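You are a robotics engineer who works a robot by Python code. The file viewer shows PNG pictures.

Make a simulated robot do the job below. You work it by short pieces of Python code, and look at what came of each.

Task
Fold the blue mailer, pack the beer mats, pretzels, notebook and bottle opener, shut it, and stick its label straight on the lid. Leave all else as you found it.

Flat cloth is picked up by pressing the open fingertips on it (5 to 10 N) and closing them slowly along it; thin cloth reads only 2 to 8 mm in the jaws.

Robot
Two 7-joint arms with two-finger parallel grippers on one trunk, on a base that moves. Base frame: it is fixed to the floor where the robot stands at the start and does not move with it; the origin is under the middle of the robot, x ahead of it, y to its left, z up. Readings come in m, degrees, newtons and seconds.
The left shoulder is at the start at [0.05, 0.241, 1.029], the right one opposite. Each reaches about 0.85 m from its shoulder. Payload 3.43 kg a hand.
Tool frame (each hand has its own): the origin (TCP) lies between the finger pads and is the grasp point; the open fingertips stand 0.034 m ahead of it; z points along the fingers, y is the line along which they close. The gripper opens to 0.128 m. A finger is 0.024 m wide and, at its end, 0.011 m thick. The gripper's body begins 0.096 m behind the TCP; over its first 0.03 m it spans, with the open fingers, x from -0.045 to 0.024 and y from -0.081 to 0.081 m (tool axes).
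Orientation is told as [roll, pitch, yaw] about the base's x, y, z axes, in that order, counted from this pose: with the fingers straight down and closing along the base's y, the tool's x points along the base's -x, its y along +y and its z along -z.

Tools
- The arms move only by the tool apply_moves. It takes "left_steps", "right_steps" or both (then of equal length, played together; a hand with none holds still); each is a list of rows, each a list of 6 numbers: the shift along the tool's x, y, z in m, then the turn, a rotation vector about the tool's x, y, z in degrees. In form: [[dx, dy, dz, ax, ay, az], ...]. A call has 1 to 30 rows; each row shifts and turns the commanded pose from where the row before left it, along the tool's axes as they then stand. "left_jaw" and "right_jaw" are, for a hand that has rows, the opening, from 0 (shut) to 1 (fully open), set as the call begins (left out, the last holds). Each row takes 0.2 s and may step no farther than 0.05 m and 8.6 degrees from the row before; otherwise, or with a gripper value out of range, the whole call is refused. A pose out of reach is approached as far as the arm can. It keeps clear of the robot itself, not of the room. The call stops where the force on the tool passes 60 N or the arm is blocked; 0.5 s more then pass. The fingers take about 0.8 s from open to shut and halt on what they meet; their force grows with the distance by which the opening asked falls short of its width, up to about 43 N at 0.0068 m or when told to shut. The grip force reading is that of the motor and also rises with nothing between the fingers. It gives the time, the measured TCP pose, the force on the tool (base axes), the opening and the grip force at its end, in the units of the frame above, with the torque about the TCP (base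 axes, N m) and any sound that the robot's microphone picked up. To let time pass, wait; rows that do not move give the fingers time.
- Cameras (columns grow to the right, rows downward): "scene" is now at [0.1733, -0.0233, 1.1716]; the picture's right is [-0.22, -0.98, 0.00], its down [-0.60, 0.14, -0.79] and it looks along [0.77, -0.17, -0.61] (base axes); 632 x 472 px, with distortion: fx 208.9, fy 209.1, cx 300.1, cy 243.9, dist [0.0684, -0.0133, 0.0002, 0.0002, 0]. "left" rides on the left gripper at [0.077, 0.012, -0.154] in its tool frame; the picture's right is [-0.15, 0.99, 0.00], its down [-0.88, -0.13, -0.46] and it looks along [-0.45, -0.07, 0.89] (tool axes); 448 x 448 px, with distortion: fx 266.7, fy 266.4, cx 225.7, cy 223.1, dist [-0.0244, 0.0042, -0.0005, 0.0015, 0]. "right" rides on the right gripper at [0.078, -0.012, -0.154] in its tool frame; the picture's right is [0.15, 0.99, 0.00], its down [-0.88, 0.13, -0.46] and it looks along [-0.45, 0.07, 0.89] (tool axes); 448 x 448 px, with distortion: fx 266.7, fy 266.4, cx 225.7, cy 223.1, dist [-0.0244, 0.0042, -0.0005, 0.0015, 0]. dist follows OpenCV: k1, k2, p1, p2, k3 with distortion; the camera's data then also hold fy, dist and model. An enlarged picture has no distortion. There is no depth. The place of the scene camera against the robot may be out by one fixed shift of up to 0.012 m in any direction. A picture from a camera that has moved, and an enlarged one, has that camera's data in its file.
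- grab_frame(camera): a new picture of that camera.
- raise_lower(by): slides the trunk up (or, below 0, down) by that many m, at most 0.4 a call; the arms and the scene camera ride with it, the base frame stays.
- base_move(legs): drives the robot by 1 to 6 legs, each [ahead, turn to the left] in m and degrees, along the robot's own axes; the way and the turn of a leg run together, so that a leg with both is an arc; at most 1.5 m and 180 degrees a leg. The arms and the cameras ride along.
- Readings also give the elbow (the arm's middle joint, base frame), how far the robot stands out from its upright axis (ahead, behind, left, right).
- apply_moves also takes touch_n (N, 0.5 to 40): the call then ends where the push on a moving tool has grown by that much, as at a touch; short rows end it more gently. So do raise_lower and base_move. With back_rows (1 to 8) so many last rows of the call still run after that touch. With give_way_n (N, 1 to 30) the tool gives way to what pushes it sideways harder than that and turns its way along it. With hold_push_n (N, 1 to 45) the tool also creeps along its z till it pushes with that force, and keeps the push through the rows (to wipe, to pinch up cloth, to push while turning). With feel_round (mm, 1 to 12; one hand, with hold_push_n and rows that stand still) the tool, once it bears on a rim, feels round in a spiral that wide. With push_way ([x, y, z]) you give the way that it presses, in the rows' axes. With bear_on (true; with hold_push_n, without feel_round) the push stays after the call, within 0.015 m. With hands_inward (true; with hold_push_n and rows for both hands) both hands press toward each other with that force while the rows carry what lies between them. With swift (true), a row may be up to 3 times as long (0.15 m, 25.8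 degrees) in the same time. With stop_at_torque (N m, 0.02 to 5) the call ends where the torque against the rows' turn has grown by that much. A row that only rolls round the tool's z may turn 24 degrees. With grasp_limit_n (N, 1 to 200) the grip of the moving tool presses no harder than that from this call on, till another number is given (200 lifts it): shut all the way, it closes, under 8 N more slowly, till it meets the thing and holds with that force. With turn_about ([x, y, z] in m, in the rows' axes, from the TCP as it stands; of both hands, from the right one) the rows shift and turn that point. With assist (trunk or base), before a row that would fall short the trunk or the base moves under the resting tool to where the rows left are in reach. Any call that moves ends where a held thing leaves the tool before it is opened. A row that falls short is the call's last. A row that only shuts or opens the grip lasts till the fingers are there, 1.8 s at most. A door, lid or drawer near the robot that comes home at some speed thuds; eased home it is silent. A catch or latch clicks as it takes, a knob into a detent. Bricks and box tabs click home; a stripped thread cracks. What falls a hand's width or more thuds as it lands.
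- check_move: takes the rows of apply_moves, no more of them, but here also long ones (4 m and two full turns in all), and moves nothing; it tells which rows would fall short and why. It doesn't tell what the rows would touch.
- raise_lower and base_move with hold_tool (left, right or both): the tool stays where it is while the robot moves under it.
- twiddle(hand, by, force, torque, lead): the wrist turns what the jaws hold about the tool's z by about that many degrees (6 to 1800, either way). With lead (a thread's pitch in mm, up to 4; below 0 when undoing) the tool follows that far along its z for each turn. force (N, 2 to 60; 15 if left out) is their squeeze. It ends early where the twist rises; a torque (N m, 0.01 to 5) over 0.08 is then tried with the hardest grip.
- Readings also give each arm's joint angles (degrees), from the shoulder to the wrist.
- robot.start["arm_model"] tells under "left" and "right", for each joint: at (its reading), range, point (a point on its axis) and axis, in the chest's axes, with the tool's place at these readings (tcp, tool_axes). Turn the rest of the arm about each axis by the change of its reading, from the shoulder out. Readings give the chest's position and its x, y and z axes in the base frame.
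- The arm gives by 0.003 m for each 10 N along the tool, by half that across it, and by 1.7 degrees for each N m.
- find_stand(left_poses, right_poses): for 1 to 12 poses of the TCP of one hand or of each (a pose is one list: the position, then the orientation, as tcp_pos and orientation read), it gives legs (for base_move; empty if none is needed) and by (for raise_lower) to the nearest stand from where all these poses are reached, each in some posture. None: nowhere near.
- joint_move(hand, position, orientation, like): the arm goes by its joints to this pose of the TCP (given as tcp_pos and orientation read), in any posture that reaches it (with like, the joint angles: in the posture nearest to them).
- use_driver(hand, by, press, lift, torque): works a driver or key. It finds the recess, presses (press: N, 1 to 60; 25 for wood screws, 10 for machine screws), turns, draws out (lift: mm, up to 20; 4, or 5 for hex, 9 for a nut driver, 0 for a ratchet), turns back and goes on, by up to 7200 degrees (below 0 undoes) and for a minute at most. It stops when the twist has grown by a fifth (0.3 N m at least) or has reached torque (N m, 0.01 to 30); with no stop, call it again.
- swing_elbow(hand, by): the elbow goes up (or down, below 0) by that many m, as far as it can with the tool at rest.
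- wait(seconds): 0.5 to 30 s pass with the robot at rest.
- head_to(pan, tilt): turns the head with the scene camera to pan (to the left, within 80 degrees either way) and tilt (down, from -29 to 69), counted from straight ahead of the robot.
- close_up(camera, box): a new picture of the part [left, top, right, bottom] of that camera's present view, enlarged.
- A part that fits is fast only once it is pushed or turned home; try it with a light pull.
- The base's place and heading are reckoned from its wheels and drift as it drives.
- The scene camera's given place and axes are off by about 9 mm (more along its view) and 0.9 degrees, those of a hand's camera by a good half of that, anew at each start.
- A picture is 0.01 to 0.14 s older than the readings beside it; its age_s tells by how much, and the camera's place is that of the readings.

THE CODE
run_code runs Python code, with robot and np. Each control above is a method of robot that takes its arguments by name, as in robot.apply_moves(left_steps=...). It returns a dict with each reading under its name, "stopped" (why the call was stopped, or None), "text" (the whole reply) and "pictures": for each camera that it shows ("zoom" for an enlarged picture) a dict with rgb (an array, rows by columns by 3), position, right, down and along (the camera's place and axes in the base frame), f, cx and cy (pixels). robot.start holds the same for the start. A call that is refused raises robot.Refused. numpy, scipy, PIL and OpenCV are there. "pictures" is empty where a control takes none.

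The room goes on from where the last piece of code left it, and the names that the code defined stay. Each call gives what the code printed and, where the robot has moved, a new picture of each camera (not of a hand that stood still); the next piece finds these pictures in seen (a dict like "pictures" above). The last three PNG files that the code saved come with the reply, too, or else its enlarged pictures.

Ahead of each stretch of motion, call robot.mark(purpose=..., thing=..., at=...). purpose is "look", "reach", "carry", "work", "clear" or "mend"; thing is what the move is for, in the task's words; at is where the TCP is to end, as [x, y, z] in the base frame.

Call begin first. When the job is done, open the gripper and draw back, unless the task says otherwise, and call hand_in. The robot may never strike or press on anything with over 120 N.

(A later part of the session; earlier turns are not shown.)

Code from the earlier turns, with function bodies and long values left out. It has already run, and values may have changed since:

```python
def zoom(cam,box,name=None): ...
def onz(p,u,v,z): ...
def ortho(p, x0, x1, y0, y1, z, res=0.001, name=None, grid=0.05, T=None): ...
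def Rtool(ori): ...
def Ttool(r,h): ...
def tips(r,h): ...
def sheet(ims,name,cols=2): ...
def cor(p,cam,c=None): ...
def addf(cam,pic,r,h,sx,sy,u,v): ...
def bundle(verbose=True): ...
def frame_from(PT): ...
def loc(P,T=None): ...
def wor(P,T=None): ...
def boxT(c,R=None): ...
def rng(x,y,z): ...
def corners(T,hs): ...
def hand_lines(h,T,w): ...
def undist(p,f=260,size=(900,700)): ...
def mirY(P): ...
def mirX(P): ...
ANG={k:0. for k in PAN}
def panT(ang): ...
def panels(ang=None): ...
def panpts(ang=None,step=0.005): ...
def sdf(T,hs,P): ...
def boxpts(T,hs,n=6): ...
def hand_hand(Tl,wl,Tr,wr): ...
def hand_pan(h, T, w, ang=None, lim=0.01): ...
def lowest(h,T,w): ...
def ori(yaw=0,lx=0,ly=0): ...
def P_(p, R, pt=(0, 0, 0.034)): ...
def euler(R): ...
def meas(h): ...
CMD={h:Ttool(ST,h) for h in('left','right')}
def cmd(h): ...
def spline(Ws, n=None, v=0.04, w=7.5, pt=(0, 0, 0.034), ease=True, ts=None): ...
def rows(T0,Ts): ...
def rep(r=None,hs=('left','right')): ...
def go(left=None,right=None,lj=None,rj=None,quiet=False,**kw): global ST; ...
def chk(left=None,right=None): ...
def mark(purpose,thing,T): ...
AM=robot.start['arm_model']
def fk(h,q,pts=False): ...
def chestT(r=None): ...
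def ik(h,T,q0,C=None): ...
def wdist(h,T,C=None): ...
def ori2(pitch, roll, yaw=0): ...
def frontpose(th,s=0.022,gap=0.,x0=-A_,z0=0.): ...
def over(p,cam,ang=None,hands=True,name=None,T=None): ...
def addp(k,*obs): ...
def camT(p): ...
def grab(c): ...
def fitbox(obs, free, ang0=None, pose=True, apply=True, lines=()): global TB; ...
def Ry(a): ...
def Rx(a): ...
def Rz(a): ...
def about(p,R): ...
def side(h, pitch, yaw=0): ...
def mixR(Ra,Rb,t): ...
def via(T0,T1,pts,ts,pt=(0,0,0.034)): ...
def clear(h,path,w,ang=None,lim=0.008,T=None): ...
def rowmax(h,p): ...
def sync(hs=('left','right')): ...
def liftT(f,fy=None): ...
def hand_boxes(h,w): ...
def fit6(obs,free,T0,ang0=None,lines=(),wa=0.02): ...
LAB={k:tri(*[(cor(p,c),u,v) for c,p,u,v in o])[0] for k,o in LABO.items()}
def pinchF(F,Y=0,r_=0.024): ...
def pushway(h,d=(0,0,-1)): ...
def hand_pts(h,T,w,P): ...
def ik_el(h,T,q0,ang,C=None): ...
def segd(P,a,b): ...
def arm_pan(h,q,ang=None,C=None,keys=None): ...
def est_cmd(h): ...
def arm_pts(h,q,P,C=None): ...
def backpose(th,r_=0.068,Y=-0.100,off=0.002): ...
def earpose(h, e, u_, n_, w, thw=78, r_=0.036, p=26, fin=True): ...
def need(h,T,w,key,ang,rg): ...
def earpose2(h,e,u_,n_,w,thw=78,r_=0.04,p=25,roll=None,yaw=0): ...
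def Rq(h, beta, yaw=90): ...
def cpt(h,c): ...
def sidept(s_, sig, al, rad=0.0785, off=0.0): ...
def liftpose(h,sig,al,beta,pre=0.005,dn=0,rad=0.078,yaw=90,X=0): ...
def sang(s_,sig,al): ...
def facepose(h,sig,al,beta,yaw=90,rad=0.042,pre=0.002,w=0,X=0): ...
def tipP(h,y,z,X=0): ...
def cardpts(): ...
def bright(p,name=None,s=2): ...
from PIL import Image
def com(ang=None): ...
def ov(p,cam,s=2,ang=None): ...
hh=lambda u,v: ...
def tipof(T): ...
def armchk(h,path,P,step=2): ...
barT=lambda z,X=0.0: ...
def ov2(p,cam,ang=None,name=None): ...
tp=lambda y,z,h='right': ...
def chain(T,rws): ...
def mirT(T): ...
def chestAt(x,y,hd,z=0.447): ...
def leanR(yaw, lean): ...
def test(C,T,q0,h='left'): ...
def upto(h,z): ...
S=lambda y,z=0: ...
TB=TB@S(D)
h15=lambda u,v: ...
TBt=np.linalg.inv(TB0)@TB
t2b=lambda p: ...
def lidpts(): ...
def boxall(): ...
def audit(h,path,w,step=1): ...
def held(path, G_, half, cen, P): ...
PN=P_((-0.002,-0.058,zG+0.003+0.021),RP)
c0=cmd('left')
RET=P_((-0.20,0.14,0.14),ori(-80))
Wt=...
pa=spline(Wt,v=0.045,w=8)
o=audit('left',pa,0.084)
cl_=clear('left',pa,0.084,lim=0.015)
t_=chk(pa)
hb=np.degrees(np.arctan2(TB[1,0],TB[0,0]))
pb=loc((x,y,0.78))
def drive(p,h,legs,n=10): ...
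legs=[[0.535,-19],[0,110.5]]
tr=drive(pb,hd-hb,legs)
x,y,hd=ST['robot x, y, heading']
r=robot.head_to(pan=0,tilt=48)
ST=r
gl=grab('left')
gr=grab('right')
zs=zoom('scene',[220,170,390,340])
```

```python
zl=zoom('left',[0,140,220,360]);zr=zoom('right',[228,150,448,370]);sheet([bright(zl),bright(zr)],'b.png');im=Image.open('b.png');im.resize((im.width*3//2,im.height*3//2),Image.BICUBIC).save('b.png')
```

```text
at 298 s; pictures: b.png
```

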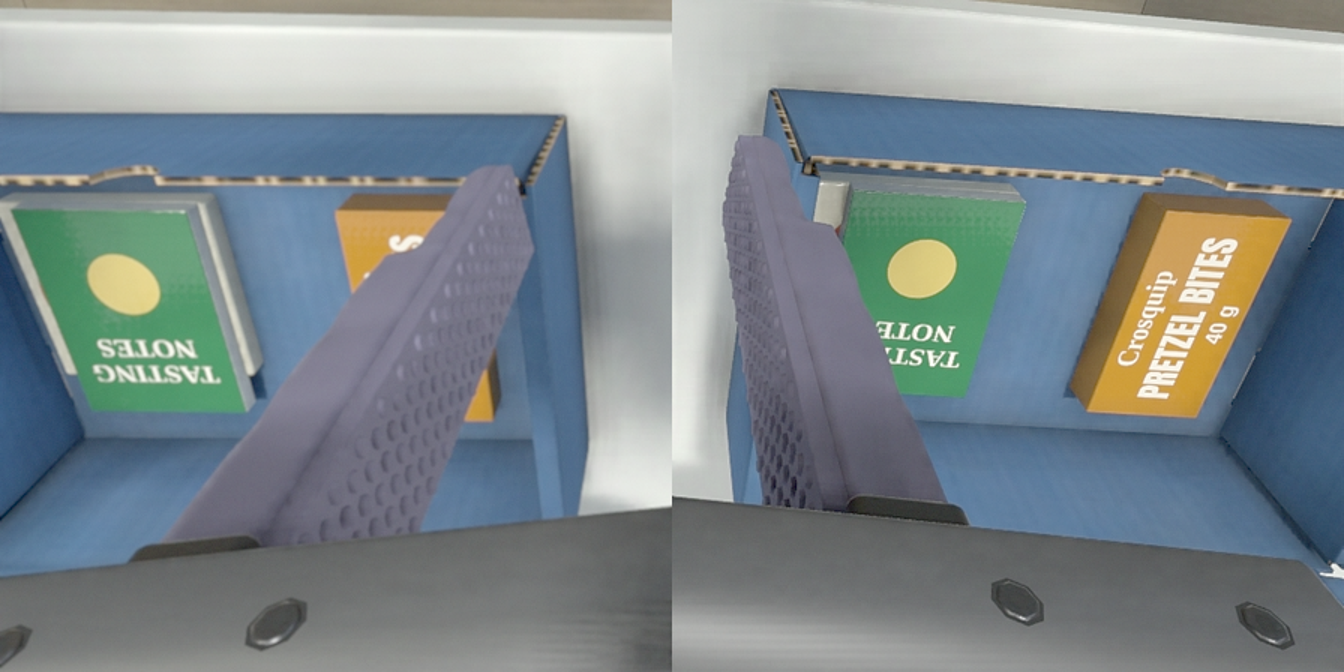

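```python
TBold=TB.copy()
obs=[('scene',zs,*hh(248,738),'F',(-0.169,0.131,-0.00125)),('scene',zs,*hh(807,711),'F',(-0.169,-0.131,-0.00125)),('scene',zs,*hh(274,808),'base',(-0.088,0.135,-0.0025)),('scene',zs,*hh(793,782),'base',(-0.088,-0.135,-0.0025)),
('scene',zs,*hh(328,535),'base',(0.0855,0.1257)),('scene',zs,*hh(732,521),'base',(0.0855,-0.1257)),
('scene',zs,*hh(112,254),'DL',(0.305,0.194)),('scene',zs,*hh(905,230),'DR',(0.305,-0.194)),('scene',zs,*hh(249,190),'Lid',(0.337,0.122)),('scene',zs,*hh(771,177),'Lid',(0.337,-0.122)),
('scene',zs,*hh(144,349),'DL',(0.241,0.194)),('scene',zs,*hh(885,326),'DR',(0.241,-0.194)),
('left',zl,*h15(566,116),'base',(-0.088,0.136,-0.0025)),('left',zl,*h15(84,437),'base',(0.0855,-0.1257)),('left',zl,*h15(589,440),'base',(0.088,0.136,-0.0025)),('left',zl,*h15(521,188),'F',(-0.169,0.131,-0.00125)),
('right',zr,*h15(771-672,90),'base',(-0.088,-0.136,-0.0025)),('right',zr,*h15(810-672,161),'F',(-0.169,-0.131,-0.00125)),('right',zr,*h15(1221-672,437),'base',(0.0855,0.1257))]
fitbox(obs,['F','B','Lid'])
TB0=TB@np.linalg.inv(TBt)
LAB=wor(loc(LAB,TB0_old),TB0) if 'TB0_old' in globals() else LAB
q=cor(zs,'scene')
for nm,uv,z in[('pretz R back',(466,548),0.022),('pretz R front',(463,720),0.022),('note L back',(572,549),0.023),('note L front',(578,711),0.023),('mats L',(568,583),0.013),('mats R',(722,574),0.013)]:print(nm,loc(onz(q,*hh(*uv),0.7826+z)).round(4))
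print(tipof(cmd('left')).round(3),euler(cmd('left')[:3,:3]).round(1),tipof(cmd('right')).round(3),euler(cmd('right')[:3,:3]).round(1),chestT()[:3,3].round(3),wor(AM['left']['point'][1],chestT()).round(3),wor(AM['right']['point'][1],chestT()).round(3))
RO=ori(8,0,-5);gp=t2b((0.02,0.4535,0));G=P_(gp+[0,0,0.001],RO);PRE=P_(gp+[-0.012,-0.008,0.06],RO)
c0=cmd('left');pa=spline(via(c0,PRE,[(-0.02,0.30,0.11)],[0.6]),v=0.04);print(len(pa),gp.round(3));o=audit('left',pa+[G],0.05);print(o[:,:3].T.round(3));print(chk(pa+[G]))
```

```text
shift [-0.0023 -0.0091 -1.2967] {'F': np.float64(88.7), 'B': np.float64(86.8), 'Lid': np.float64(1.1)} res mm [-0.7 -0.7  1.8 -0.9 -0.   2.   0.8  1.5 -1.8  0.1  0.7 -1.3 -1.3 -2.1  2.1 -0.5 -0.2  0.1  0.6  0.2  0.7  0.   0.3  0.2  2.9 -1.6  3.4  1.7  3.4
  0.6  0.2 -1.5 -1.7 -1.5  0.5 -0.2 -2.   1.4]
pretz R back [0.0555 0.0378 0.022 ]
pretz R front [-0.0546  0.0372  0.022 ]
note L back [ 0.051 -0.024  0.023]
note L front [-0.0531 -0.0229  0.023 ]
mats L [ 0.0342 -0.021   0.013 ]
mats R [ 0.0359 -0.1112  0.013 ]
[-0.112  0.186  0.14 ] [0.2 0.1 8.6] [-0.107 -0.18   0.135] [-0.4  0.6 -4.2] [-0.505  0.006  0.449] [-0.439  0.243  0.449] [-0.471 -0.238  0.449]
8 [0.054 0.351 0.   ]
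arm-card 0.045 arm-lid 0.090 hand-card 0.031 hand-lid 0.071 wd 0.342..0.531 ikerr 0.0 q end [ 67.  46. -85.  67.  75. -75.  35.]
[[0.259 0.235 0.201 0.167 0.135 0.103 0.077 0.065 0.045]
 [0.168 0.162 0.155 0.14  0.127 0.114 0.103 0.098 0.09 ]
 [0.22  0.189 0.154 0.12  0.088 0.057 0.036 0.032 0.031]]
every row is in reach
at 298 s; pictures: scene
```

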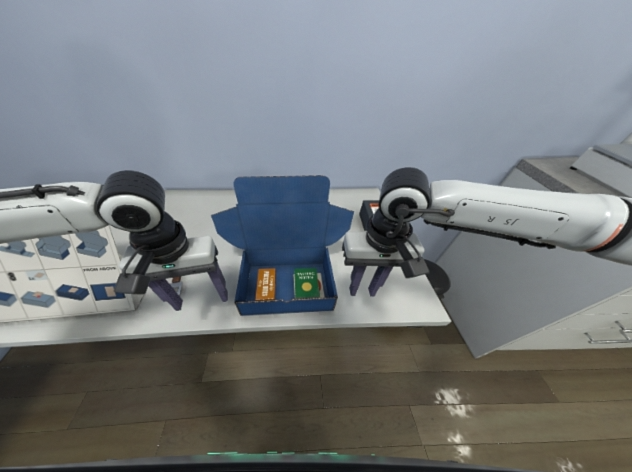

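```python
RO=ori(8,0,-4);G=P_(gp+[0,0,0.001],RO);PRE=P_(gp+[-0.008,-0.006,0.055],RO)
pa=spline(via(c0,PRE,[(-0.02,0.30,0.105)],[0.6]),v=0.04)
mark('reach','bottle opener',G)
r=go(left=pa,lj=0.045)
print(loc(r['left_elbow']).round(3),arm_pts('left',np.array(r['left_joint angles']),cardpts()))
gl=grab('left')
im=ortho(cor(gl,'left'),-0.05,0.15,0.26,0.46,0.003,res=0.0003,grid=0.05,T=TB);Image.fromarray(im).save('b.png')
```

```text
left tip [0.0437 0.3436 0.0571] eul [ 3.7 -0.8  8.1] err mm [-2.3 -1.8  2.1] F [-0.4  0.5  0.1] w 0.045 ff 0.1 q [78.9, 50.6, -94.9, 76.3, 82.7, -77.0, 39.2]
["left joints allow a turn about the tool's z of: [210.0, -130.0]", 'stops so far: 2, the hardest at 64 N']
[-0.216  0.451  0.404] 0.06
at 300 s; pictures: scene, left, b.png
```

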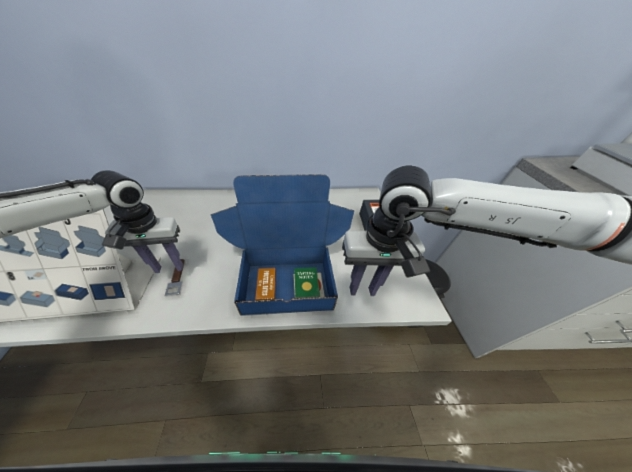

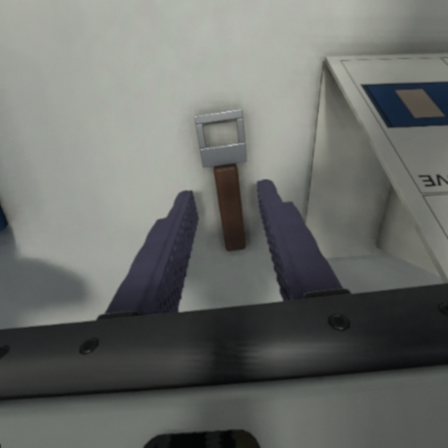

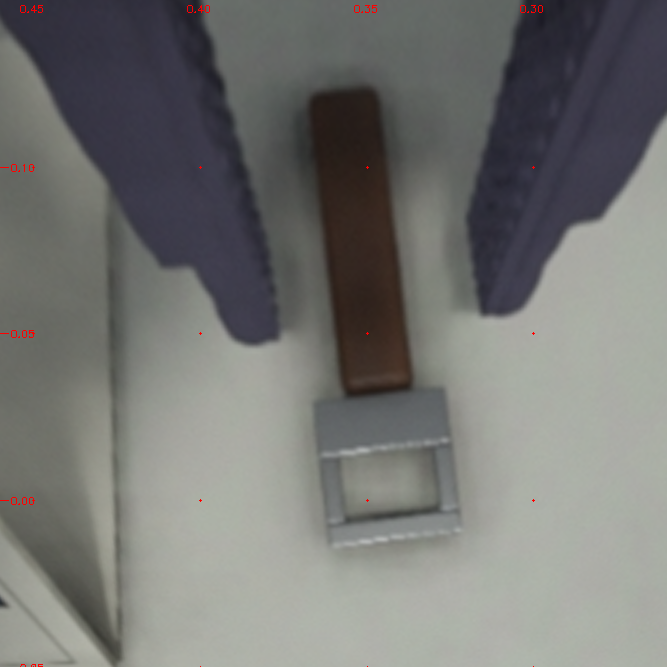

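```python
RO=ori(6.4,0,-4);G=P_((0.052,0.3495,0.0),RO)
r=go(left=spline([cmd('left'),S(0,0.022)@G,G],n=5),lj=0.042)
r=go(left=[cmd('left')],lj=0.0,grasp_limit_n=30)
print(r['left_gripper_width'])
assert 0.015<r['left_gripper_width']<0.026
zG=tipof(meas('left'))[2]
c0=cmd('left');RP=ori(0,0,-4);PO=P_((0.003,0.008,zG+0.003),RP);OV=P_((0.0,0.008,0.05),RP)
Wt=[c0,P_((0.045,0.345,0.04),RO),P_((0.012,0.29,0.10),ori(4,0,-3)),P_((-0.008,0.16,0.122),ori(1,0,-3)),P_((-0.005,0.04,0.108),RP),OV]
pa=spline(Wt,v=0.04);print(len(pa));o=audit('left',pa+[PO],0.022);t_=chk(pa+[PO]);print(t_)
cen=boxT((0.056,0.3495,0.002),Rz(6.4));hb_=held(pa,G,(0.067,0.02,0.005),cen,boxall());print(hb_,min(hand_hand(T,0.022,meas('right'),0.034)[0] for T in pa[-4:]))
if o[:,:4].min()>0.02 and 'every row' in t_ and hb_>0.008:
    mark('carry','bottle opener',PO)
    r=go(left=pa)
    gl=grab('left');ov2(gl,'left',None,'a.png');zs=zoom('scene',[235,230,340,320]);bright(zs,'c.png',2)
```

```text
left tip [0.0518 0.3493 0.0022] eul [ 3.8 -0.5  6.3] err mm [-0.2 -0.1  2.2] F [-0.6 -0.6 -0.5] w 0.042 ff 0.1 q [73.3, 46.4, -96.3, 67.6, 82.3, -70.4, 34.0]
["left joints allow a turn about the tool's z of: [200.0, -140.0]", 'stops so far: 2, the hardest at 64 N']
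left tip [0.0515 0.3494 0.0024] eul [ 3.8 -0.5  6.2] err mm [-0.5  0.   2.4] F [ 0.2 -0.1 -0.1] w 0.0213 ff 25.2 q [73.3, 46.5, -96.2, 67.7, 82.3, -70.4, 34.0]
['left_mean force: [-0.07, 0.16, 0.01]', 'right_mean force: [0.13, 0.06, -0.11]', "left joints allow a turn about the tool's z of: [200.0, -140.0]", 'stops so far: 2, the hardest at 64 N']
0.0213
13
arm-card 0.047 arm-lid 0.038 hand-card 0.030 hand-lid 0.045 wd 0.442..0.538 ikerr 0.0 q end [ 67.   7. -87.  64.  67. -84.  62.]
every row is in reach
0.0183 0.0673
left tip [0.0004 0.0068 0.0549] eul [ 3.8  0.  -0.1] err mm [ 0.4 -1.1  4.9] F [-0.5 -1.1 -0.7] w 0.0213 ff 24.7 q [78.0, 9.0, -95.5, 70.2, 79.5, -82.5, 66.6]
["left joints allow a turn about the tool's z of: [240.0, -110.0]", 'stops so far: 2, the hardest at 64 N']
at 307 s; pictures: scene, left, a.png, c.png
```

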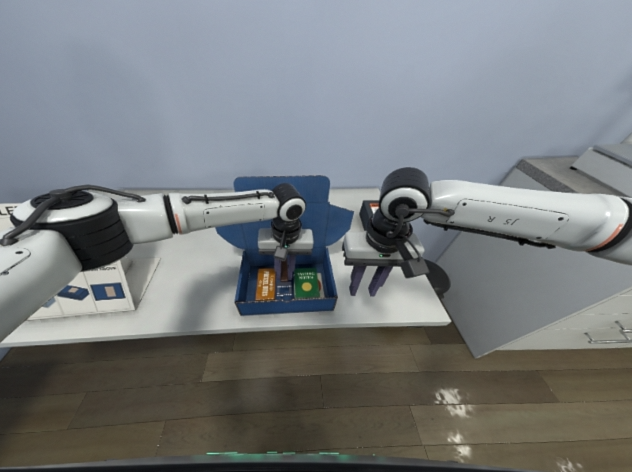

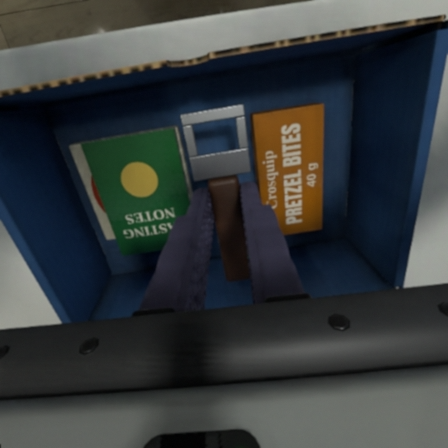

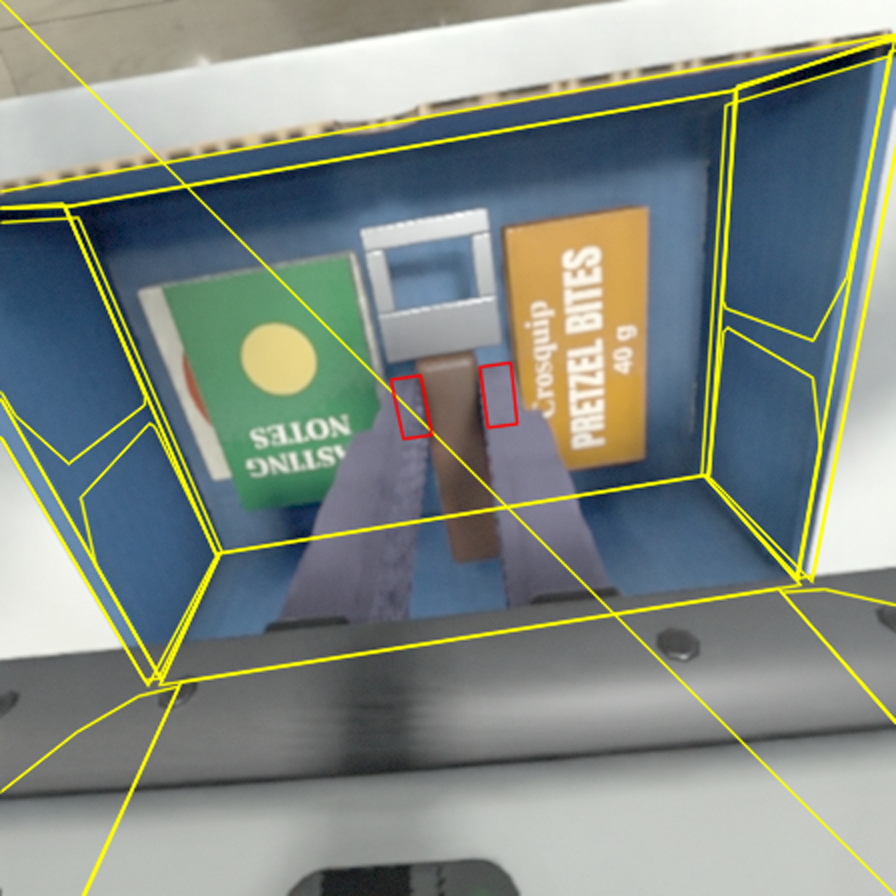

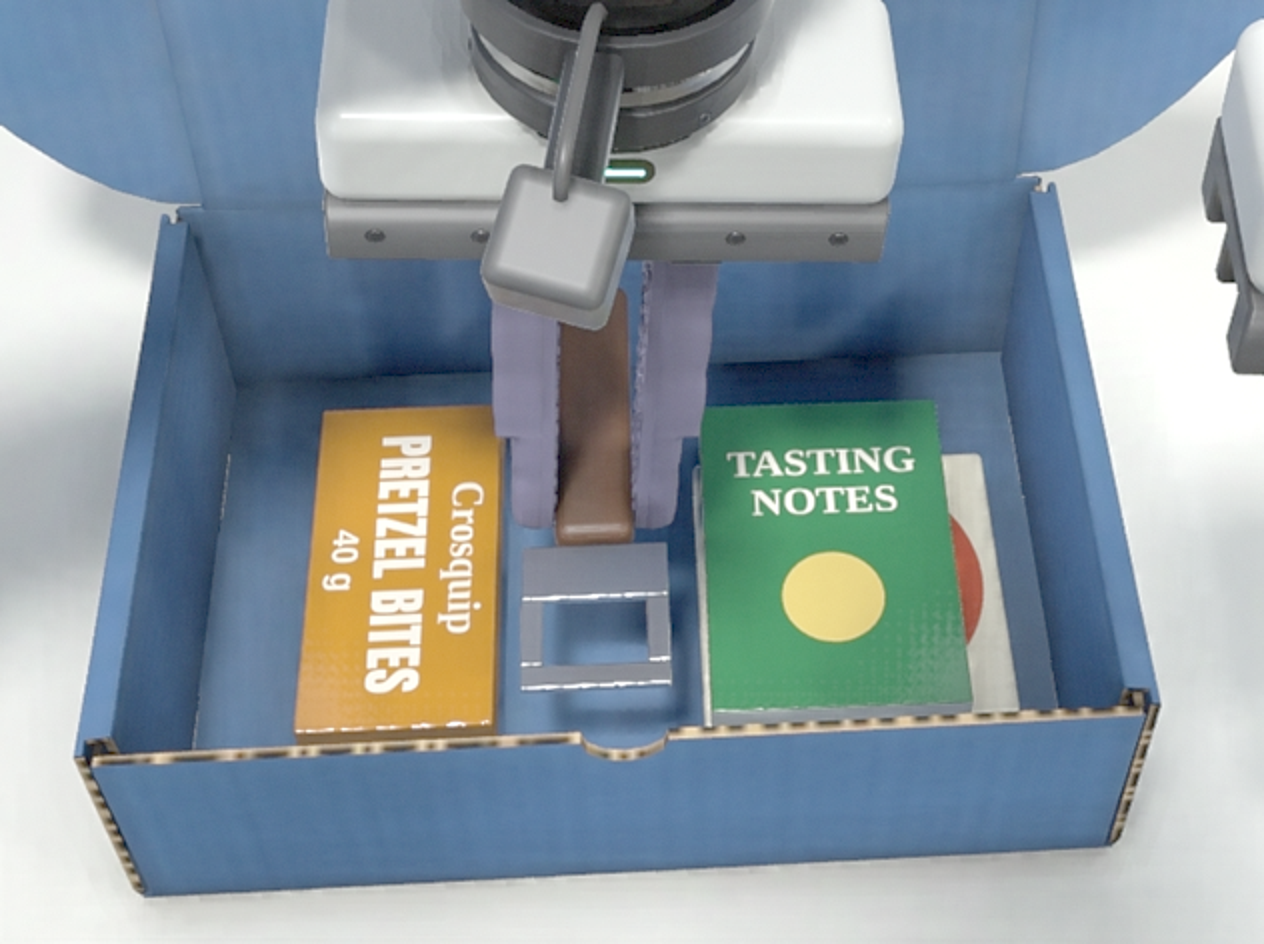

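```python
pa=spline([cmd('left'),P_((0.003,0.008,0.008),RP)],n=4)
r=go(left=pa)
if abs(r['left_wrist_force'][2])<2.5:
    c0=cmd('left');r=go(left=[S(0,-0.003*k)@c0 for k in range(1,4)],touch_n=3)
zt=tipof(meas('left'))[2];print(zt)
if zt<0.009:
    mark('clear','bottle opener',S(0,0.11)@cmd('left'))
    r=go(left=[cmd('left')],lj=0.030,grasp_limit_n=200)
zs=zoom('scene',[235,230,340,320]);bright(zs,'c.png',2)
```

```text
left tip [0.0027 0.0081 0.0088] eul [ 3.8  0.  -0.1] err mm [-0.3  0.2  0.8] F [-1.   0.7 -1. ] w 0.0213 ff 24.8 q [74.4, 6.9, -98.2, 64.5, 78.2, -77.8, 64.3]
["left joints allow a turn about the tool's z of: [230.0, -110.0]", 'stops so far: 2, the hardest at 64 N']
STOPPED stopped in row 3 (left hand): the force on the tool changed by as much as was asked; the commanded pose now lies on the row's line, as far along as the tool got
left tip [0.0043 0.0071 0.0058] eul [ 3.8  0.  -0.1] err mm [0. 0. 0.] F [ 0.4 -0.1 -0.6] w 0.0213 ff 25.6 q [73.9, 6.7, -98.2, 64.1, 77.8, -77.6, 64.1]
["left joints allow a turn about the tool's z of: [230.0, -110.0]", 'stops so far: 2, the hardest at 64 N', "stopped in row 3 (left hand): the force on the tool changed by as much as was asked; the commanded pose now lies on the row's line, as far along as the tool got"]
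0.005774750078070358
left tip [0.0027 0.0077 0.008 ] eul [ 3.8  0.  -0.1] err mm [-1.6  0.6  2.2] F [ 0.6 -0.4  0.8] w 0.0302 ff 0.1 q [74.0, 6.9, -98.1, 64.5, 77.8, -77.7, 64.4]
['left_mean force: [0.15, 0.09, -0.52]', 'right_mean force: [0.11, 0.04, 0.12]', "left joints allow a turn about the tool's z of: [230.0, -110.0]", 'stops so far: 2, the hardest at 64 N']
at 311 s; pictures: scene, left, c.png
```

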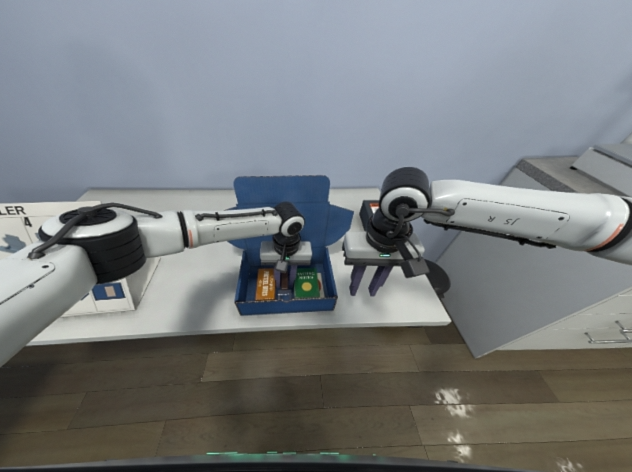

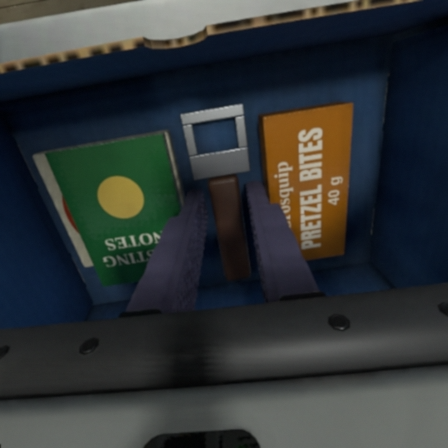

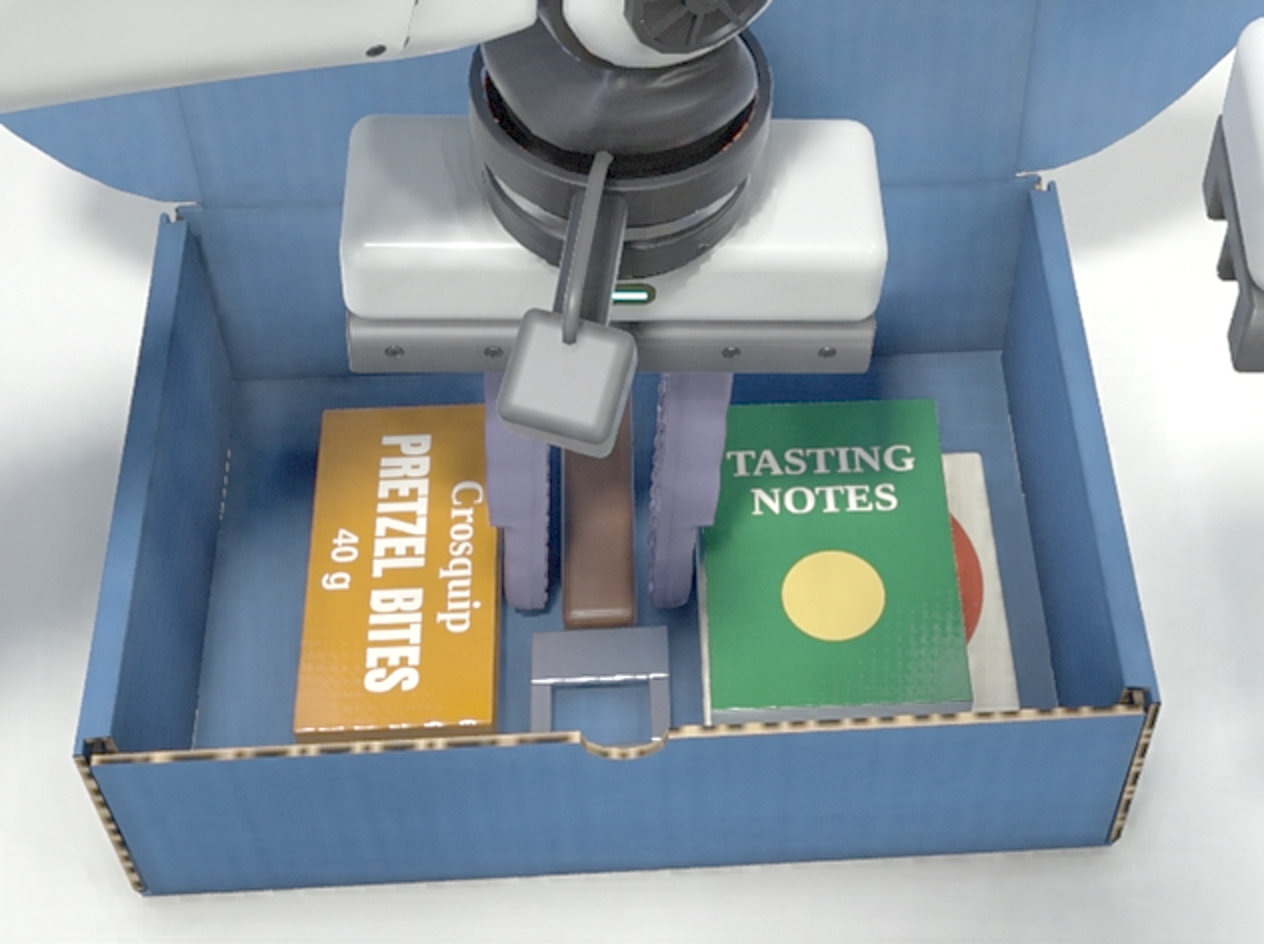

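```python
def dustT(h,dl,lid=None,l=0.122,d=0.046,ang=None):
    s_=1 if h=='left' else -1;k='DL' if s_==1 else 'DR'
    a={**ANG,**(ang or {}),k:dl}
    if lid is not None:a['Lid']=lid
    Tp=S(0,-0.00125)@panT(a)[k];z=np.array([-1.,0,0]);x=np.array([0,s_,0.])
    return Tp@P_((0.168+l,s_*(0.122+d),0),np.stack([x,np.cross(z,x),z],1))
ANG.update(DL=0,DR=0,T=0)
print(ANG)
phi2lid=lambda phi:180-phi-ANG['B']
PA={};
for h,s_ in(('left',1),('right',-1)):
    PRE=dustT(h,0,l=0.17);c0=cmd(h)
    if h=='left':Wt=via(c0,PRE,[(0.0,0.009,0.06),(-0.008,0.05,0.135),(0.0,0.13,0.215),(0.05,0.165,0.252)],[0,0.2,0.55,0.88])
    else:Wt=via(c0,PRE,[(-0.03,-0.175,0.215),(0.045,-0.169,0.252)],[0.5,0.87])
    PA[h]=spline(Wt,n=16)
    print(h,tipof(PRE).round(3),euler(PRE[:3,:3]).round(1),clear(h,PA[h],0.036,lim=0.015));audit(h,PA[h],0.036)
print(min(hand_hand(a,0.036,b,0.036)[0] for a,b in zip(PA['left'],PA['right'])))
print(chk(PA['left'],PA['right']))
rest={h:[dustT(h,0,l=0.17),dustT(h,0)]+[dustT(h,a) for a in(32,64,96)]+[dustT(h,96,phi2lid(p)) for p in(75,60,45,32)] for h in PA}
print(chk(PA['left'][1::2]+rest['left'],PA['right'][1::2]+rest['right']))
for h in PA:
    audit(h,PA[h][1::2]+rest[h],0.003)
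    print([hand_pan(h,T,0.003,{'DL':a,'DR':a,'Lid':l_},lim=0.012) for T,a,l_ in zip(rest[h][1:],[0,32,64,96,96,96,96,96],[ANG['Lid']]*4+[phi2lid(p) for p in(75,60,45,32)])])
```

```text
{'base': 0.0, 'F': np.float64(88.74211147445055), 'B': np.float64(86.80358098162665), 'Lid': np.float64(1.1308563033712369), 'T': 0, 'DL': 0, 'EBL': 90, 'EFL': 90, 'SL': 90, 'ML': 90, 'IL': 90, 'DR': 0, 'EBR': 90, 'EFR': 90, 'SR': 90, 'MR': 90, 'IR': 90}
left [0.097 0.168 0.25 ] [ -2.1   0.  -90. ] {}
arm-card 0.236 arm-lid 0.039 hand-card 0.229 hand-lid 0.019 wd 0.457..0.555 ikerr 0.0 q end [  90.   23.  -76.   57.   84. -104.  -53.]
right [ 0.097 -0.168  0.25 ] [ 2.1  0.  90. ] {}
arm-card 0.553 arm-lid 0.111 hand-card 0.552 hand-lid 0.020 wd 0.379..0.587 ikerr 123.7 q end [ 132.   12. -147.  102.  -94.   34. -172.]
0.0609
right hand would fall short: row 9, 10, 11, 12, 13, 14, 15, 16 (row 9: joint 7 at its end (1 is at the shoulder); short by 0.006 m and 3.0 degrees; another posture of the arm reaches the last pose; with assist the robot looks for a place from which the rows are in reach)
right hand would fall short: row 5, 6, 7, 8, 9, 10, 11, 12 (row 5: joint 7 at its end (1 is at the shoulder); short by 0.022 m and 9.0 degrees; another posture of the arm reaches the last pose; with assist the robot looks for a place from which the rows are in reach)
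arm-card 0.216 arm-lid 0.042 hand-card 0.199 hand-lid 0.002 wd 0.283..0.555 ikerr 0.0 q end [ 45.  41. -94. 130. -15. -93. 101.]
[{'DL': (0.0015, 'tip-')}, {'DL': (0.0015, 'tip-')}, {'DL': (0.0015, 'tip-')}, {'T': (0.0078, 'body'), 'DL': (0.0015, 'tip+')}, {'T': (0.0078, 'body'), 'DL': (0.0015, 'tip-')}, {'T': (0.0079, 'body'), 'DL': (0.0014, 'tip-')}, {'T': (0.0081, 'body'), 'DL': (0.0014, 'tip-')}, {'T': (0.0083, 'body'), 'DL': (0.0014, 'tip-'), 'ML': (0.0112, 'tip+'), 'IL': (0.0112, 'tip+')}]
arm-card 0.516 arm-lid 0.050 hand-card 0.491 hand-lid 0.002 wd 0.308..0.587 ikerr 123.7 q end [ 100.    4. -147.  126. -164.   86.  -25.]
[{'DR': (0.0015, 'tip+')}, {'DR': (0.0015, 'tip+')}, {'DR': (0.0015, 'tip+')}, {'T': (0.0078, 'body'), 'DR': (0.0015, 'tip-')}, {'T': (0.0078, 'body'), 'DR': (0.0015, 'tip+')}, {'T': (0.0079, 'body'), 'DR': (0.0014, 'tip+')}, {'T': (0.0081, 'body'), 'DR': (0.0014, 'tip+')}, {'T': (0.0083, 'body'), 'DR': (0.0014, 'tip+'), 'MR': (0.0112, 'tip-'), 'IR': (0.0112, 'tip-')}]
at 311 s; pictures: scene
```

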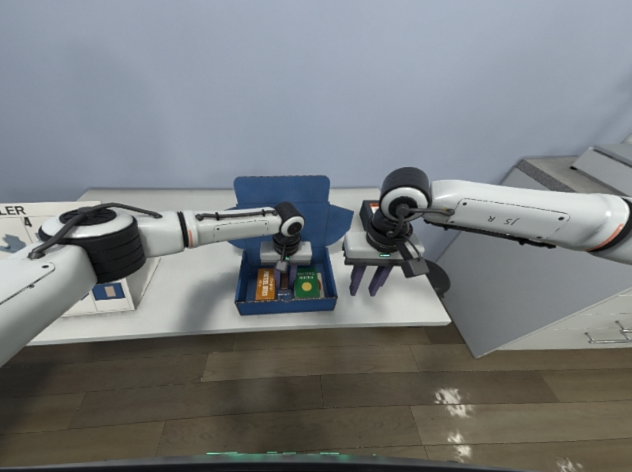

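```python
def dustT(h,dl,lid=None,l=0.122,d=0.046,ang=None):
    s_=1 if h=='left' else -1;k='DL' if s_==1 else 'DR'
    a={**ANG,**(ang or {}),k:dl}
    if lid is not None:a['Lid']=lid
    Tp=S(0,-0.00125)@panT(a)[k];z=np.array([-1.,0,0]);x=np.array([0,1.,0.])
    return Tp@P_((0.168+l,s_*(0.122+d),0),np.stack([x,np.cross(z,x),z],1))
PA={};
for h,s_ in(('left',1),('right',-1)):
    PRE=dustT(h,0,l=0.17);c0=cmd(h)
    if h=='left':Wt=via(c0,PRE,[(0.0,0.009,0.06),(-0.008,0.05,0.135),(0.0,0.13,0.215),(0.05,0.165,0.252)],[0,0.2,0.55,0.88])
    else:Wt=via(c0,PRE,[(-0.04,-0.185,0.215),(0.04,-0.172,0.252)],[0.45,0.85])
    PA[h]=spline(Wt,n=16)
    print(h,tipof(PRE).round(3),euler(PRE[:3,:3]).round(1),clear(h,PA[h],0.036,lim=0.015));audit(h,PA[h],0.036)
print([hand_hand(a,0.036,b,0.036)[0] for a,b in zip(PA['left'],PA['right'])])
rest={h:[dustT(h,0,l=0.17),dustT(h,0)]+[dustT(h,a) for a in(32,64,96)]+[dustT(h,96,phi2lid(p)) for p in(75,60,45,32)] for h in PA}
print(chk(PA['left'][1::2]+rest['left'],PA['right'][1::2]+rest['right']))
for h in PA:
    audit(h,PA[h][1::2]+rest[h],0.003)
print([hand_pan('right',T,0.003,{'DL':a,'DR':a,'Lid':l_},lim=0.015) for T,a,l_ in zip(rest['right'][1:],[0,32,64,96,96,96,96,96],[ANG['Lid']]*4+[phi2lid(p) for p in(75,60,45,32)])])
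print([hand_hand(a,0.0,b,0.0)[0] for a,b in zip(rest['left'],rest['right'])])
```

```text
left [0.097 0.168 0.25 ] [ -2.1   0.  -90. ] {}
arm-card 0.236 arm-lid 0.039 hand-card 0.229 hand-lid 0.019 wd 0.457..0.555 ikerr 0.0 q end [  90.   23.  -76.   57.   84. -104.  -53.]
right [ 0.097 -0.168  0.25 ] [ -2.1   0.  -90. ] {}
arm-card 0.576 arm-lid 0.102 hand-card 0.521 hand-lid 0.019 wd 0.378..0.587 ikerr 0.0 q end [ 96.   9. -88.  40. -87.  98. -62.]
[0.068, 0.0731, 0.081, 0.089, 0.1025, 0.1114, 0.127, 0.1492, 0.153, 0.1499, 0.1517, 0.1579, 0.1673, 0.1774, 0.1811, 0.1813]
every row is in reach
arm-card 0.216 arm-lid 0.042 hand-card 0.199 hand-lid 0.002 wd 0.283..0.555 ikerr 0.0 q end [ 45.  41. -94. 130. -15. -93. 101.]
arm-card 0.516 arm-lid 0.050 hand-card 0.491 hand-lid 0.002 wd 0.308..0.587 ikerr 1.7 q end [ 100.    4. -147.  126. -164.   86.  155.]
[{'DR': (0.0015, 'tip-')}, {'DR': (0.0015, 'tip-')}, {'DR': (0.0015, 'tip-')}, {'DR': (0.0015, 'tip+')}, {'DR': (0.0015, 'tip-')}, {'DR': (0.0014, 'tip-')}, {'DR': (0.0014, 'tip-')}, {'DR': (0.0014, 'tip-'), 'SR': (0.0122, 'tip+'), 'MR': (0.0112, 'tip+'), 'IR': (0.0112, 'tip+')}]
[0.1813, 0.1813, 0.1523, 0.1403, 0.1015, 0.1015, 0.1015, 0.1015, 0.1015]
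at 311 s; pictures: scene
```

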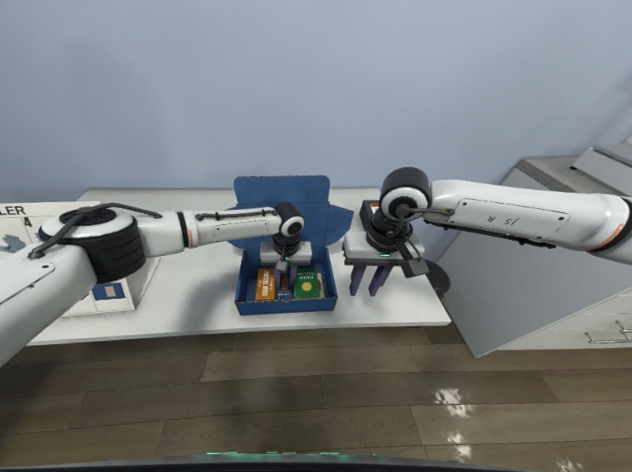

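```python
mark('reach','blue mailer',dustT('left',0))
r=go(PA['left'],PA['right'],rj=0.036)
gl=grab('left');gr=grab('right');ov2(gl,'left',None,'a.png');ov2(gr,'right',None,'b.png')
zs=zoom('scene',[190,150,380,330]);Image.fromarray(ov(zs,'scene')).save('c.png')
```

```text
left tip [0.0936 0.1677 0.2524] eul [ -2.1   0.2 -89.7] err mm [-3.7 -0.5  2.6] F [-0.1 -0.5  0.2] w 0.0302 ff 0.0 q [95.3, 24.4, -85.2, 57.9, 91.5, -100.2, -52.1]
right tip [ 0.0975 -0.1683  0.2503] eul [ -1.9   0.2 -89.9] err mm [ 0.1 -0.4  0.5] F [-0.2  1.  -0.7] w 0.0356 ff 0.0 q [95.4, 9.0, -85.0, 40.3, -90.0, 99.5, -62.4]
["left joints allow a turn about the tool's z of: [120.0, -220.0]", "right joints allow a turn about the tool's z of: [230.0, -110.0]", 'stops so far: 2, the hardest at 64 N']
at 315 s; pictures: scene, right, left, a.png, b.png, c.png
```

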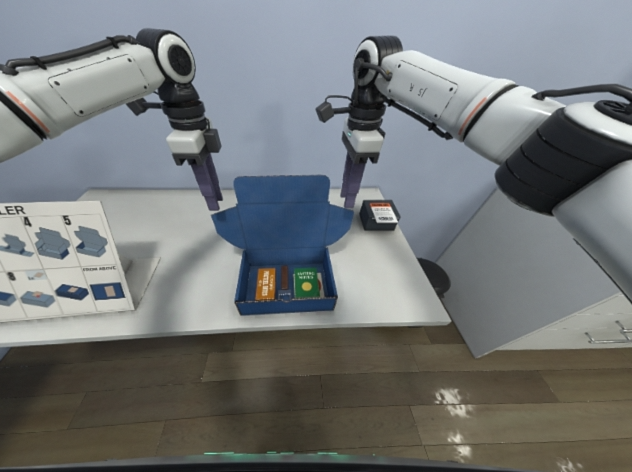

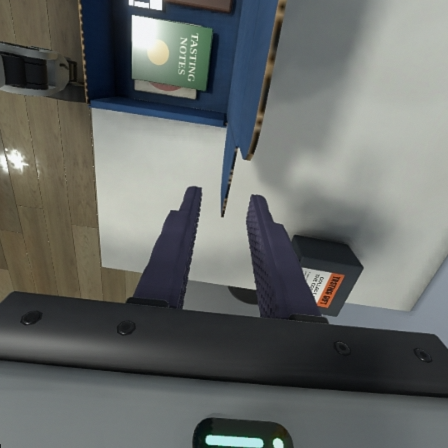

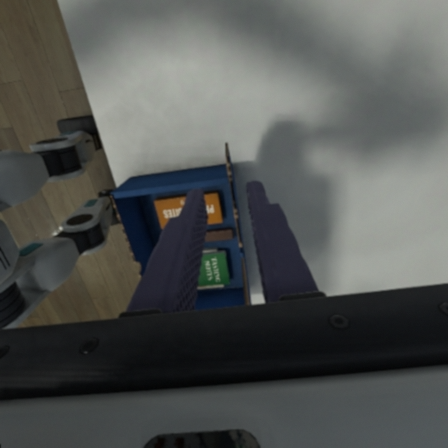

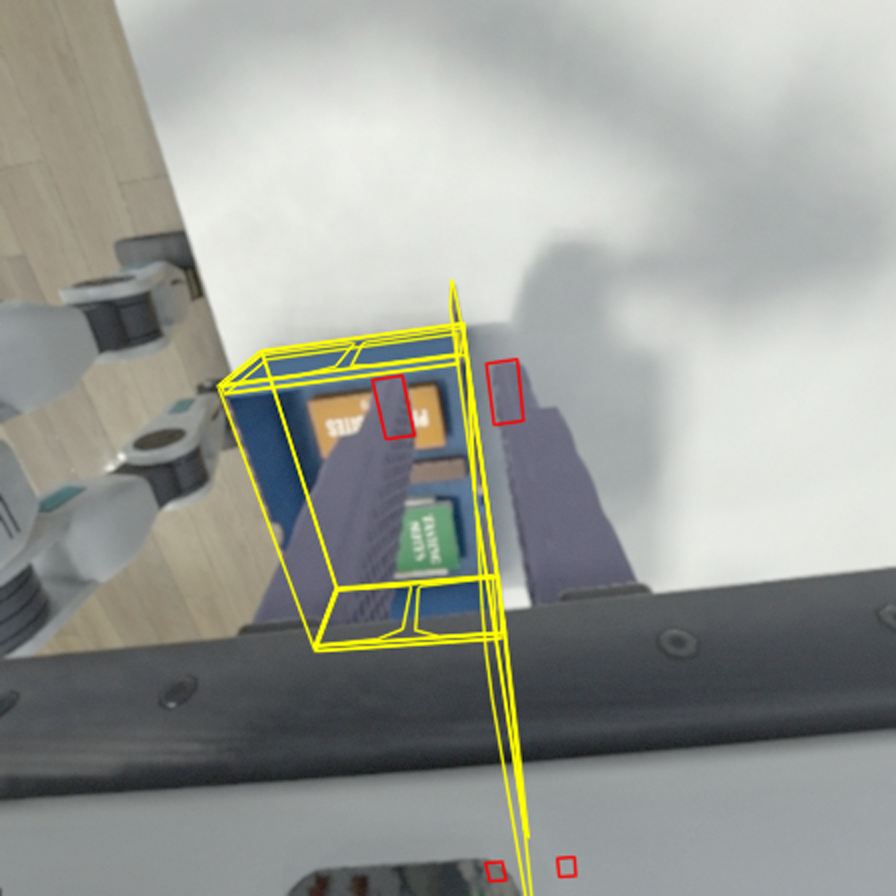

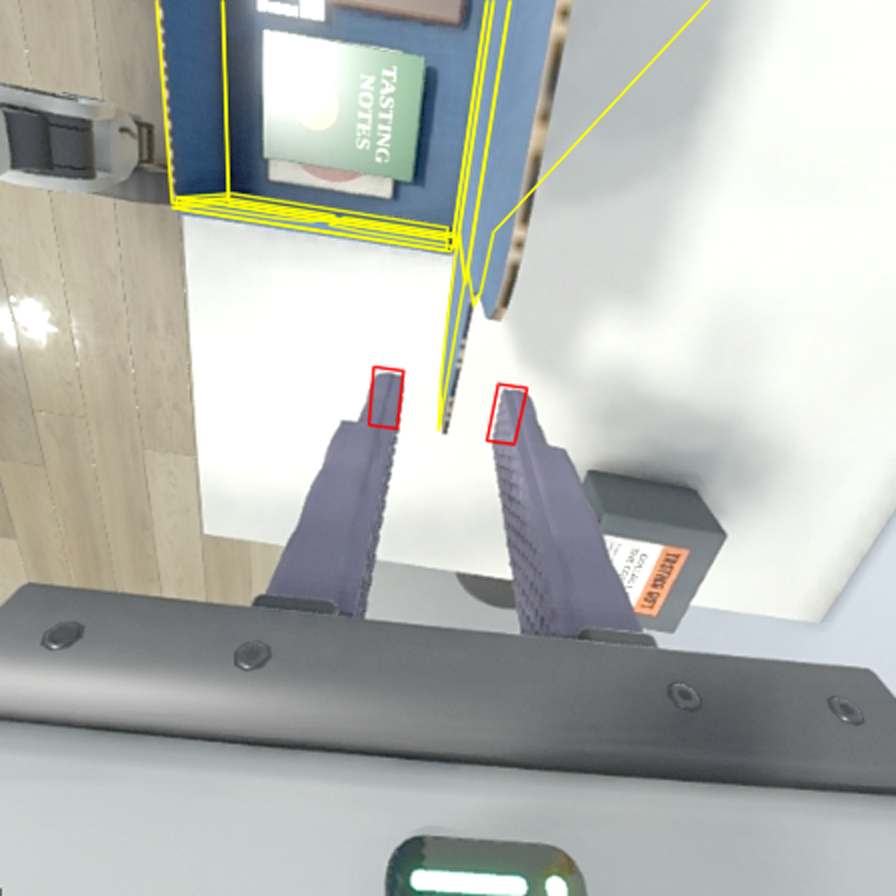

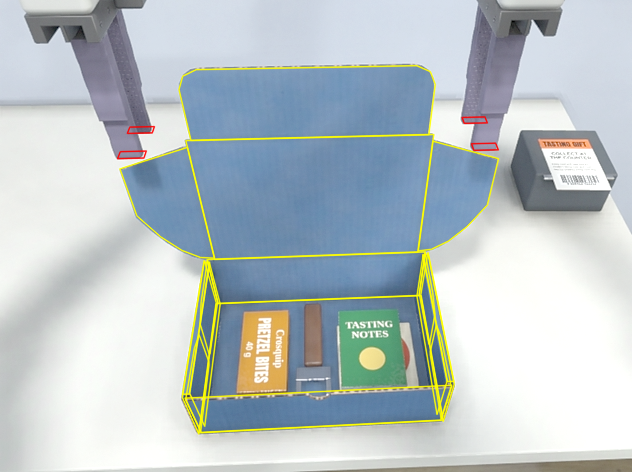

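```python
zlabS=zoom('scene',[350,192,410,237]);zlabR=zoom('right',[285,228,375,322]);Image.fromarray(zlabS['rgb']).resize((1264,944),Image.BICUBIC).save('a.png')
ANG['Lid']=0.6
r=go(spline([cmd('left'),dustT('left',0)],n=4),spline([cmd('right'),dustT('right',0)],n=4))
mark('work','blue mailer',dustT('left',96))
r=go([cmd('left')],[cmd('right')],lj=0.0,rj=0.0,grasp_limit_n=200)
zs=zoom('scene',[190,150,380,330]);Image.fromarray(ov(zs,'scene')).save('c.png')
```

```text
left tip [0.0952 0.1702 0.2053] eul [ -2.6   0.3 -89.8] err mm [-1.6  2.1  3.5] F [-0.3  0.6  0.3] w 0.0302 ff 0.0 q [92.0, 24.9, -88.2, 58.4, 91.5, -95.4, -52.4]
right tip [ 0.0969 -0.1663  0.2016] eul [ -2.5   0.3 -89.9] err mm [ 0.1  1.5 -0.2] F [-0.2  0.3 -0.3] w 0.0356 ff 0.1 q [91.0, 9.5, -86.1, 41.4, -91.0, 95.6, -62.0]
["left joints allow a turn about the tool's z of: [120.0, -220.0]", "right joints allow a turn about the tool's z of: [230.0, -110.0]", 'stops so far: 2, the hardest at 64 N']
left tip [0.0955 0.1703 0.2055] eul [ -2.5   0.2 -89.8] err mm [-1.3  2.2  3.7] F [0.6 0.2 0.3] w 0.0017 ff 43.2 q [92.0, 24.9, -88.2, 58.4, 91.5, -95.3, -52.3]
right tip [ 0.0968 -0.1662  0.2016] eul [ -2.5   0.3 -89.8] err mm [-0.   1.6 -0.2] F [-0.2  0.3  0.1] w 0.0017 ff 42.7 q [91.0, 9.6, -86.1, 41.5, -91.0, 95.6, -62.0]
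['left_mean force: [0.42, 0.2, -0.19]', 'right_mean force: [-0.3, -0.28, 0.15]', "left joints allow a turn about the tool's z of: [120.0, -220.0]", "right joints allow a turn about the tool's z of: [230.0, -110.0]", 'stops so far: 2, the hardest at 64 N']
at 318 s; pictures: scene, right, left, a.png, c.png
```

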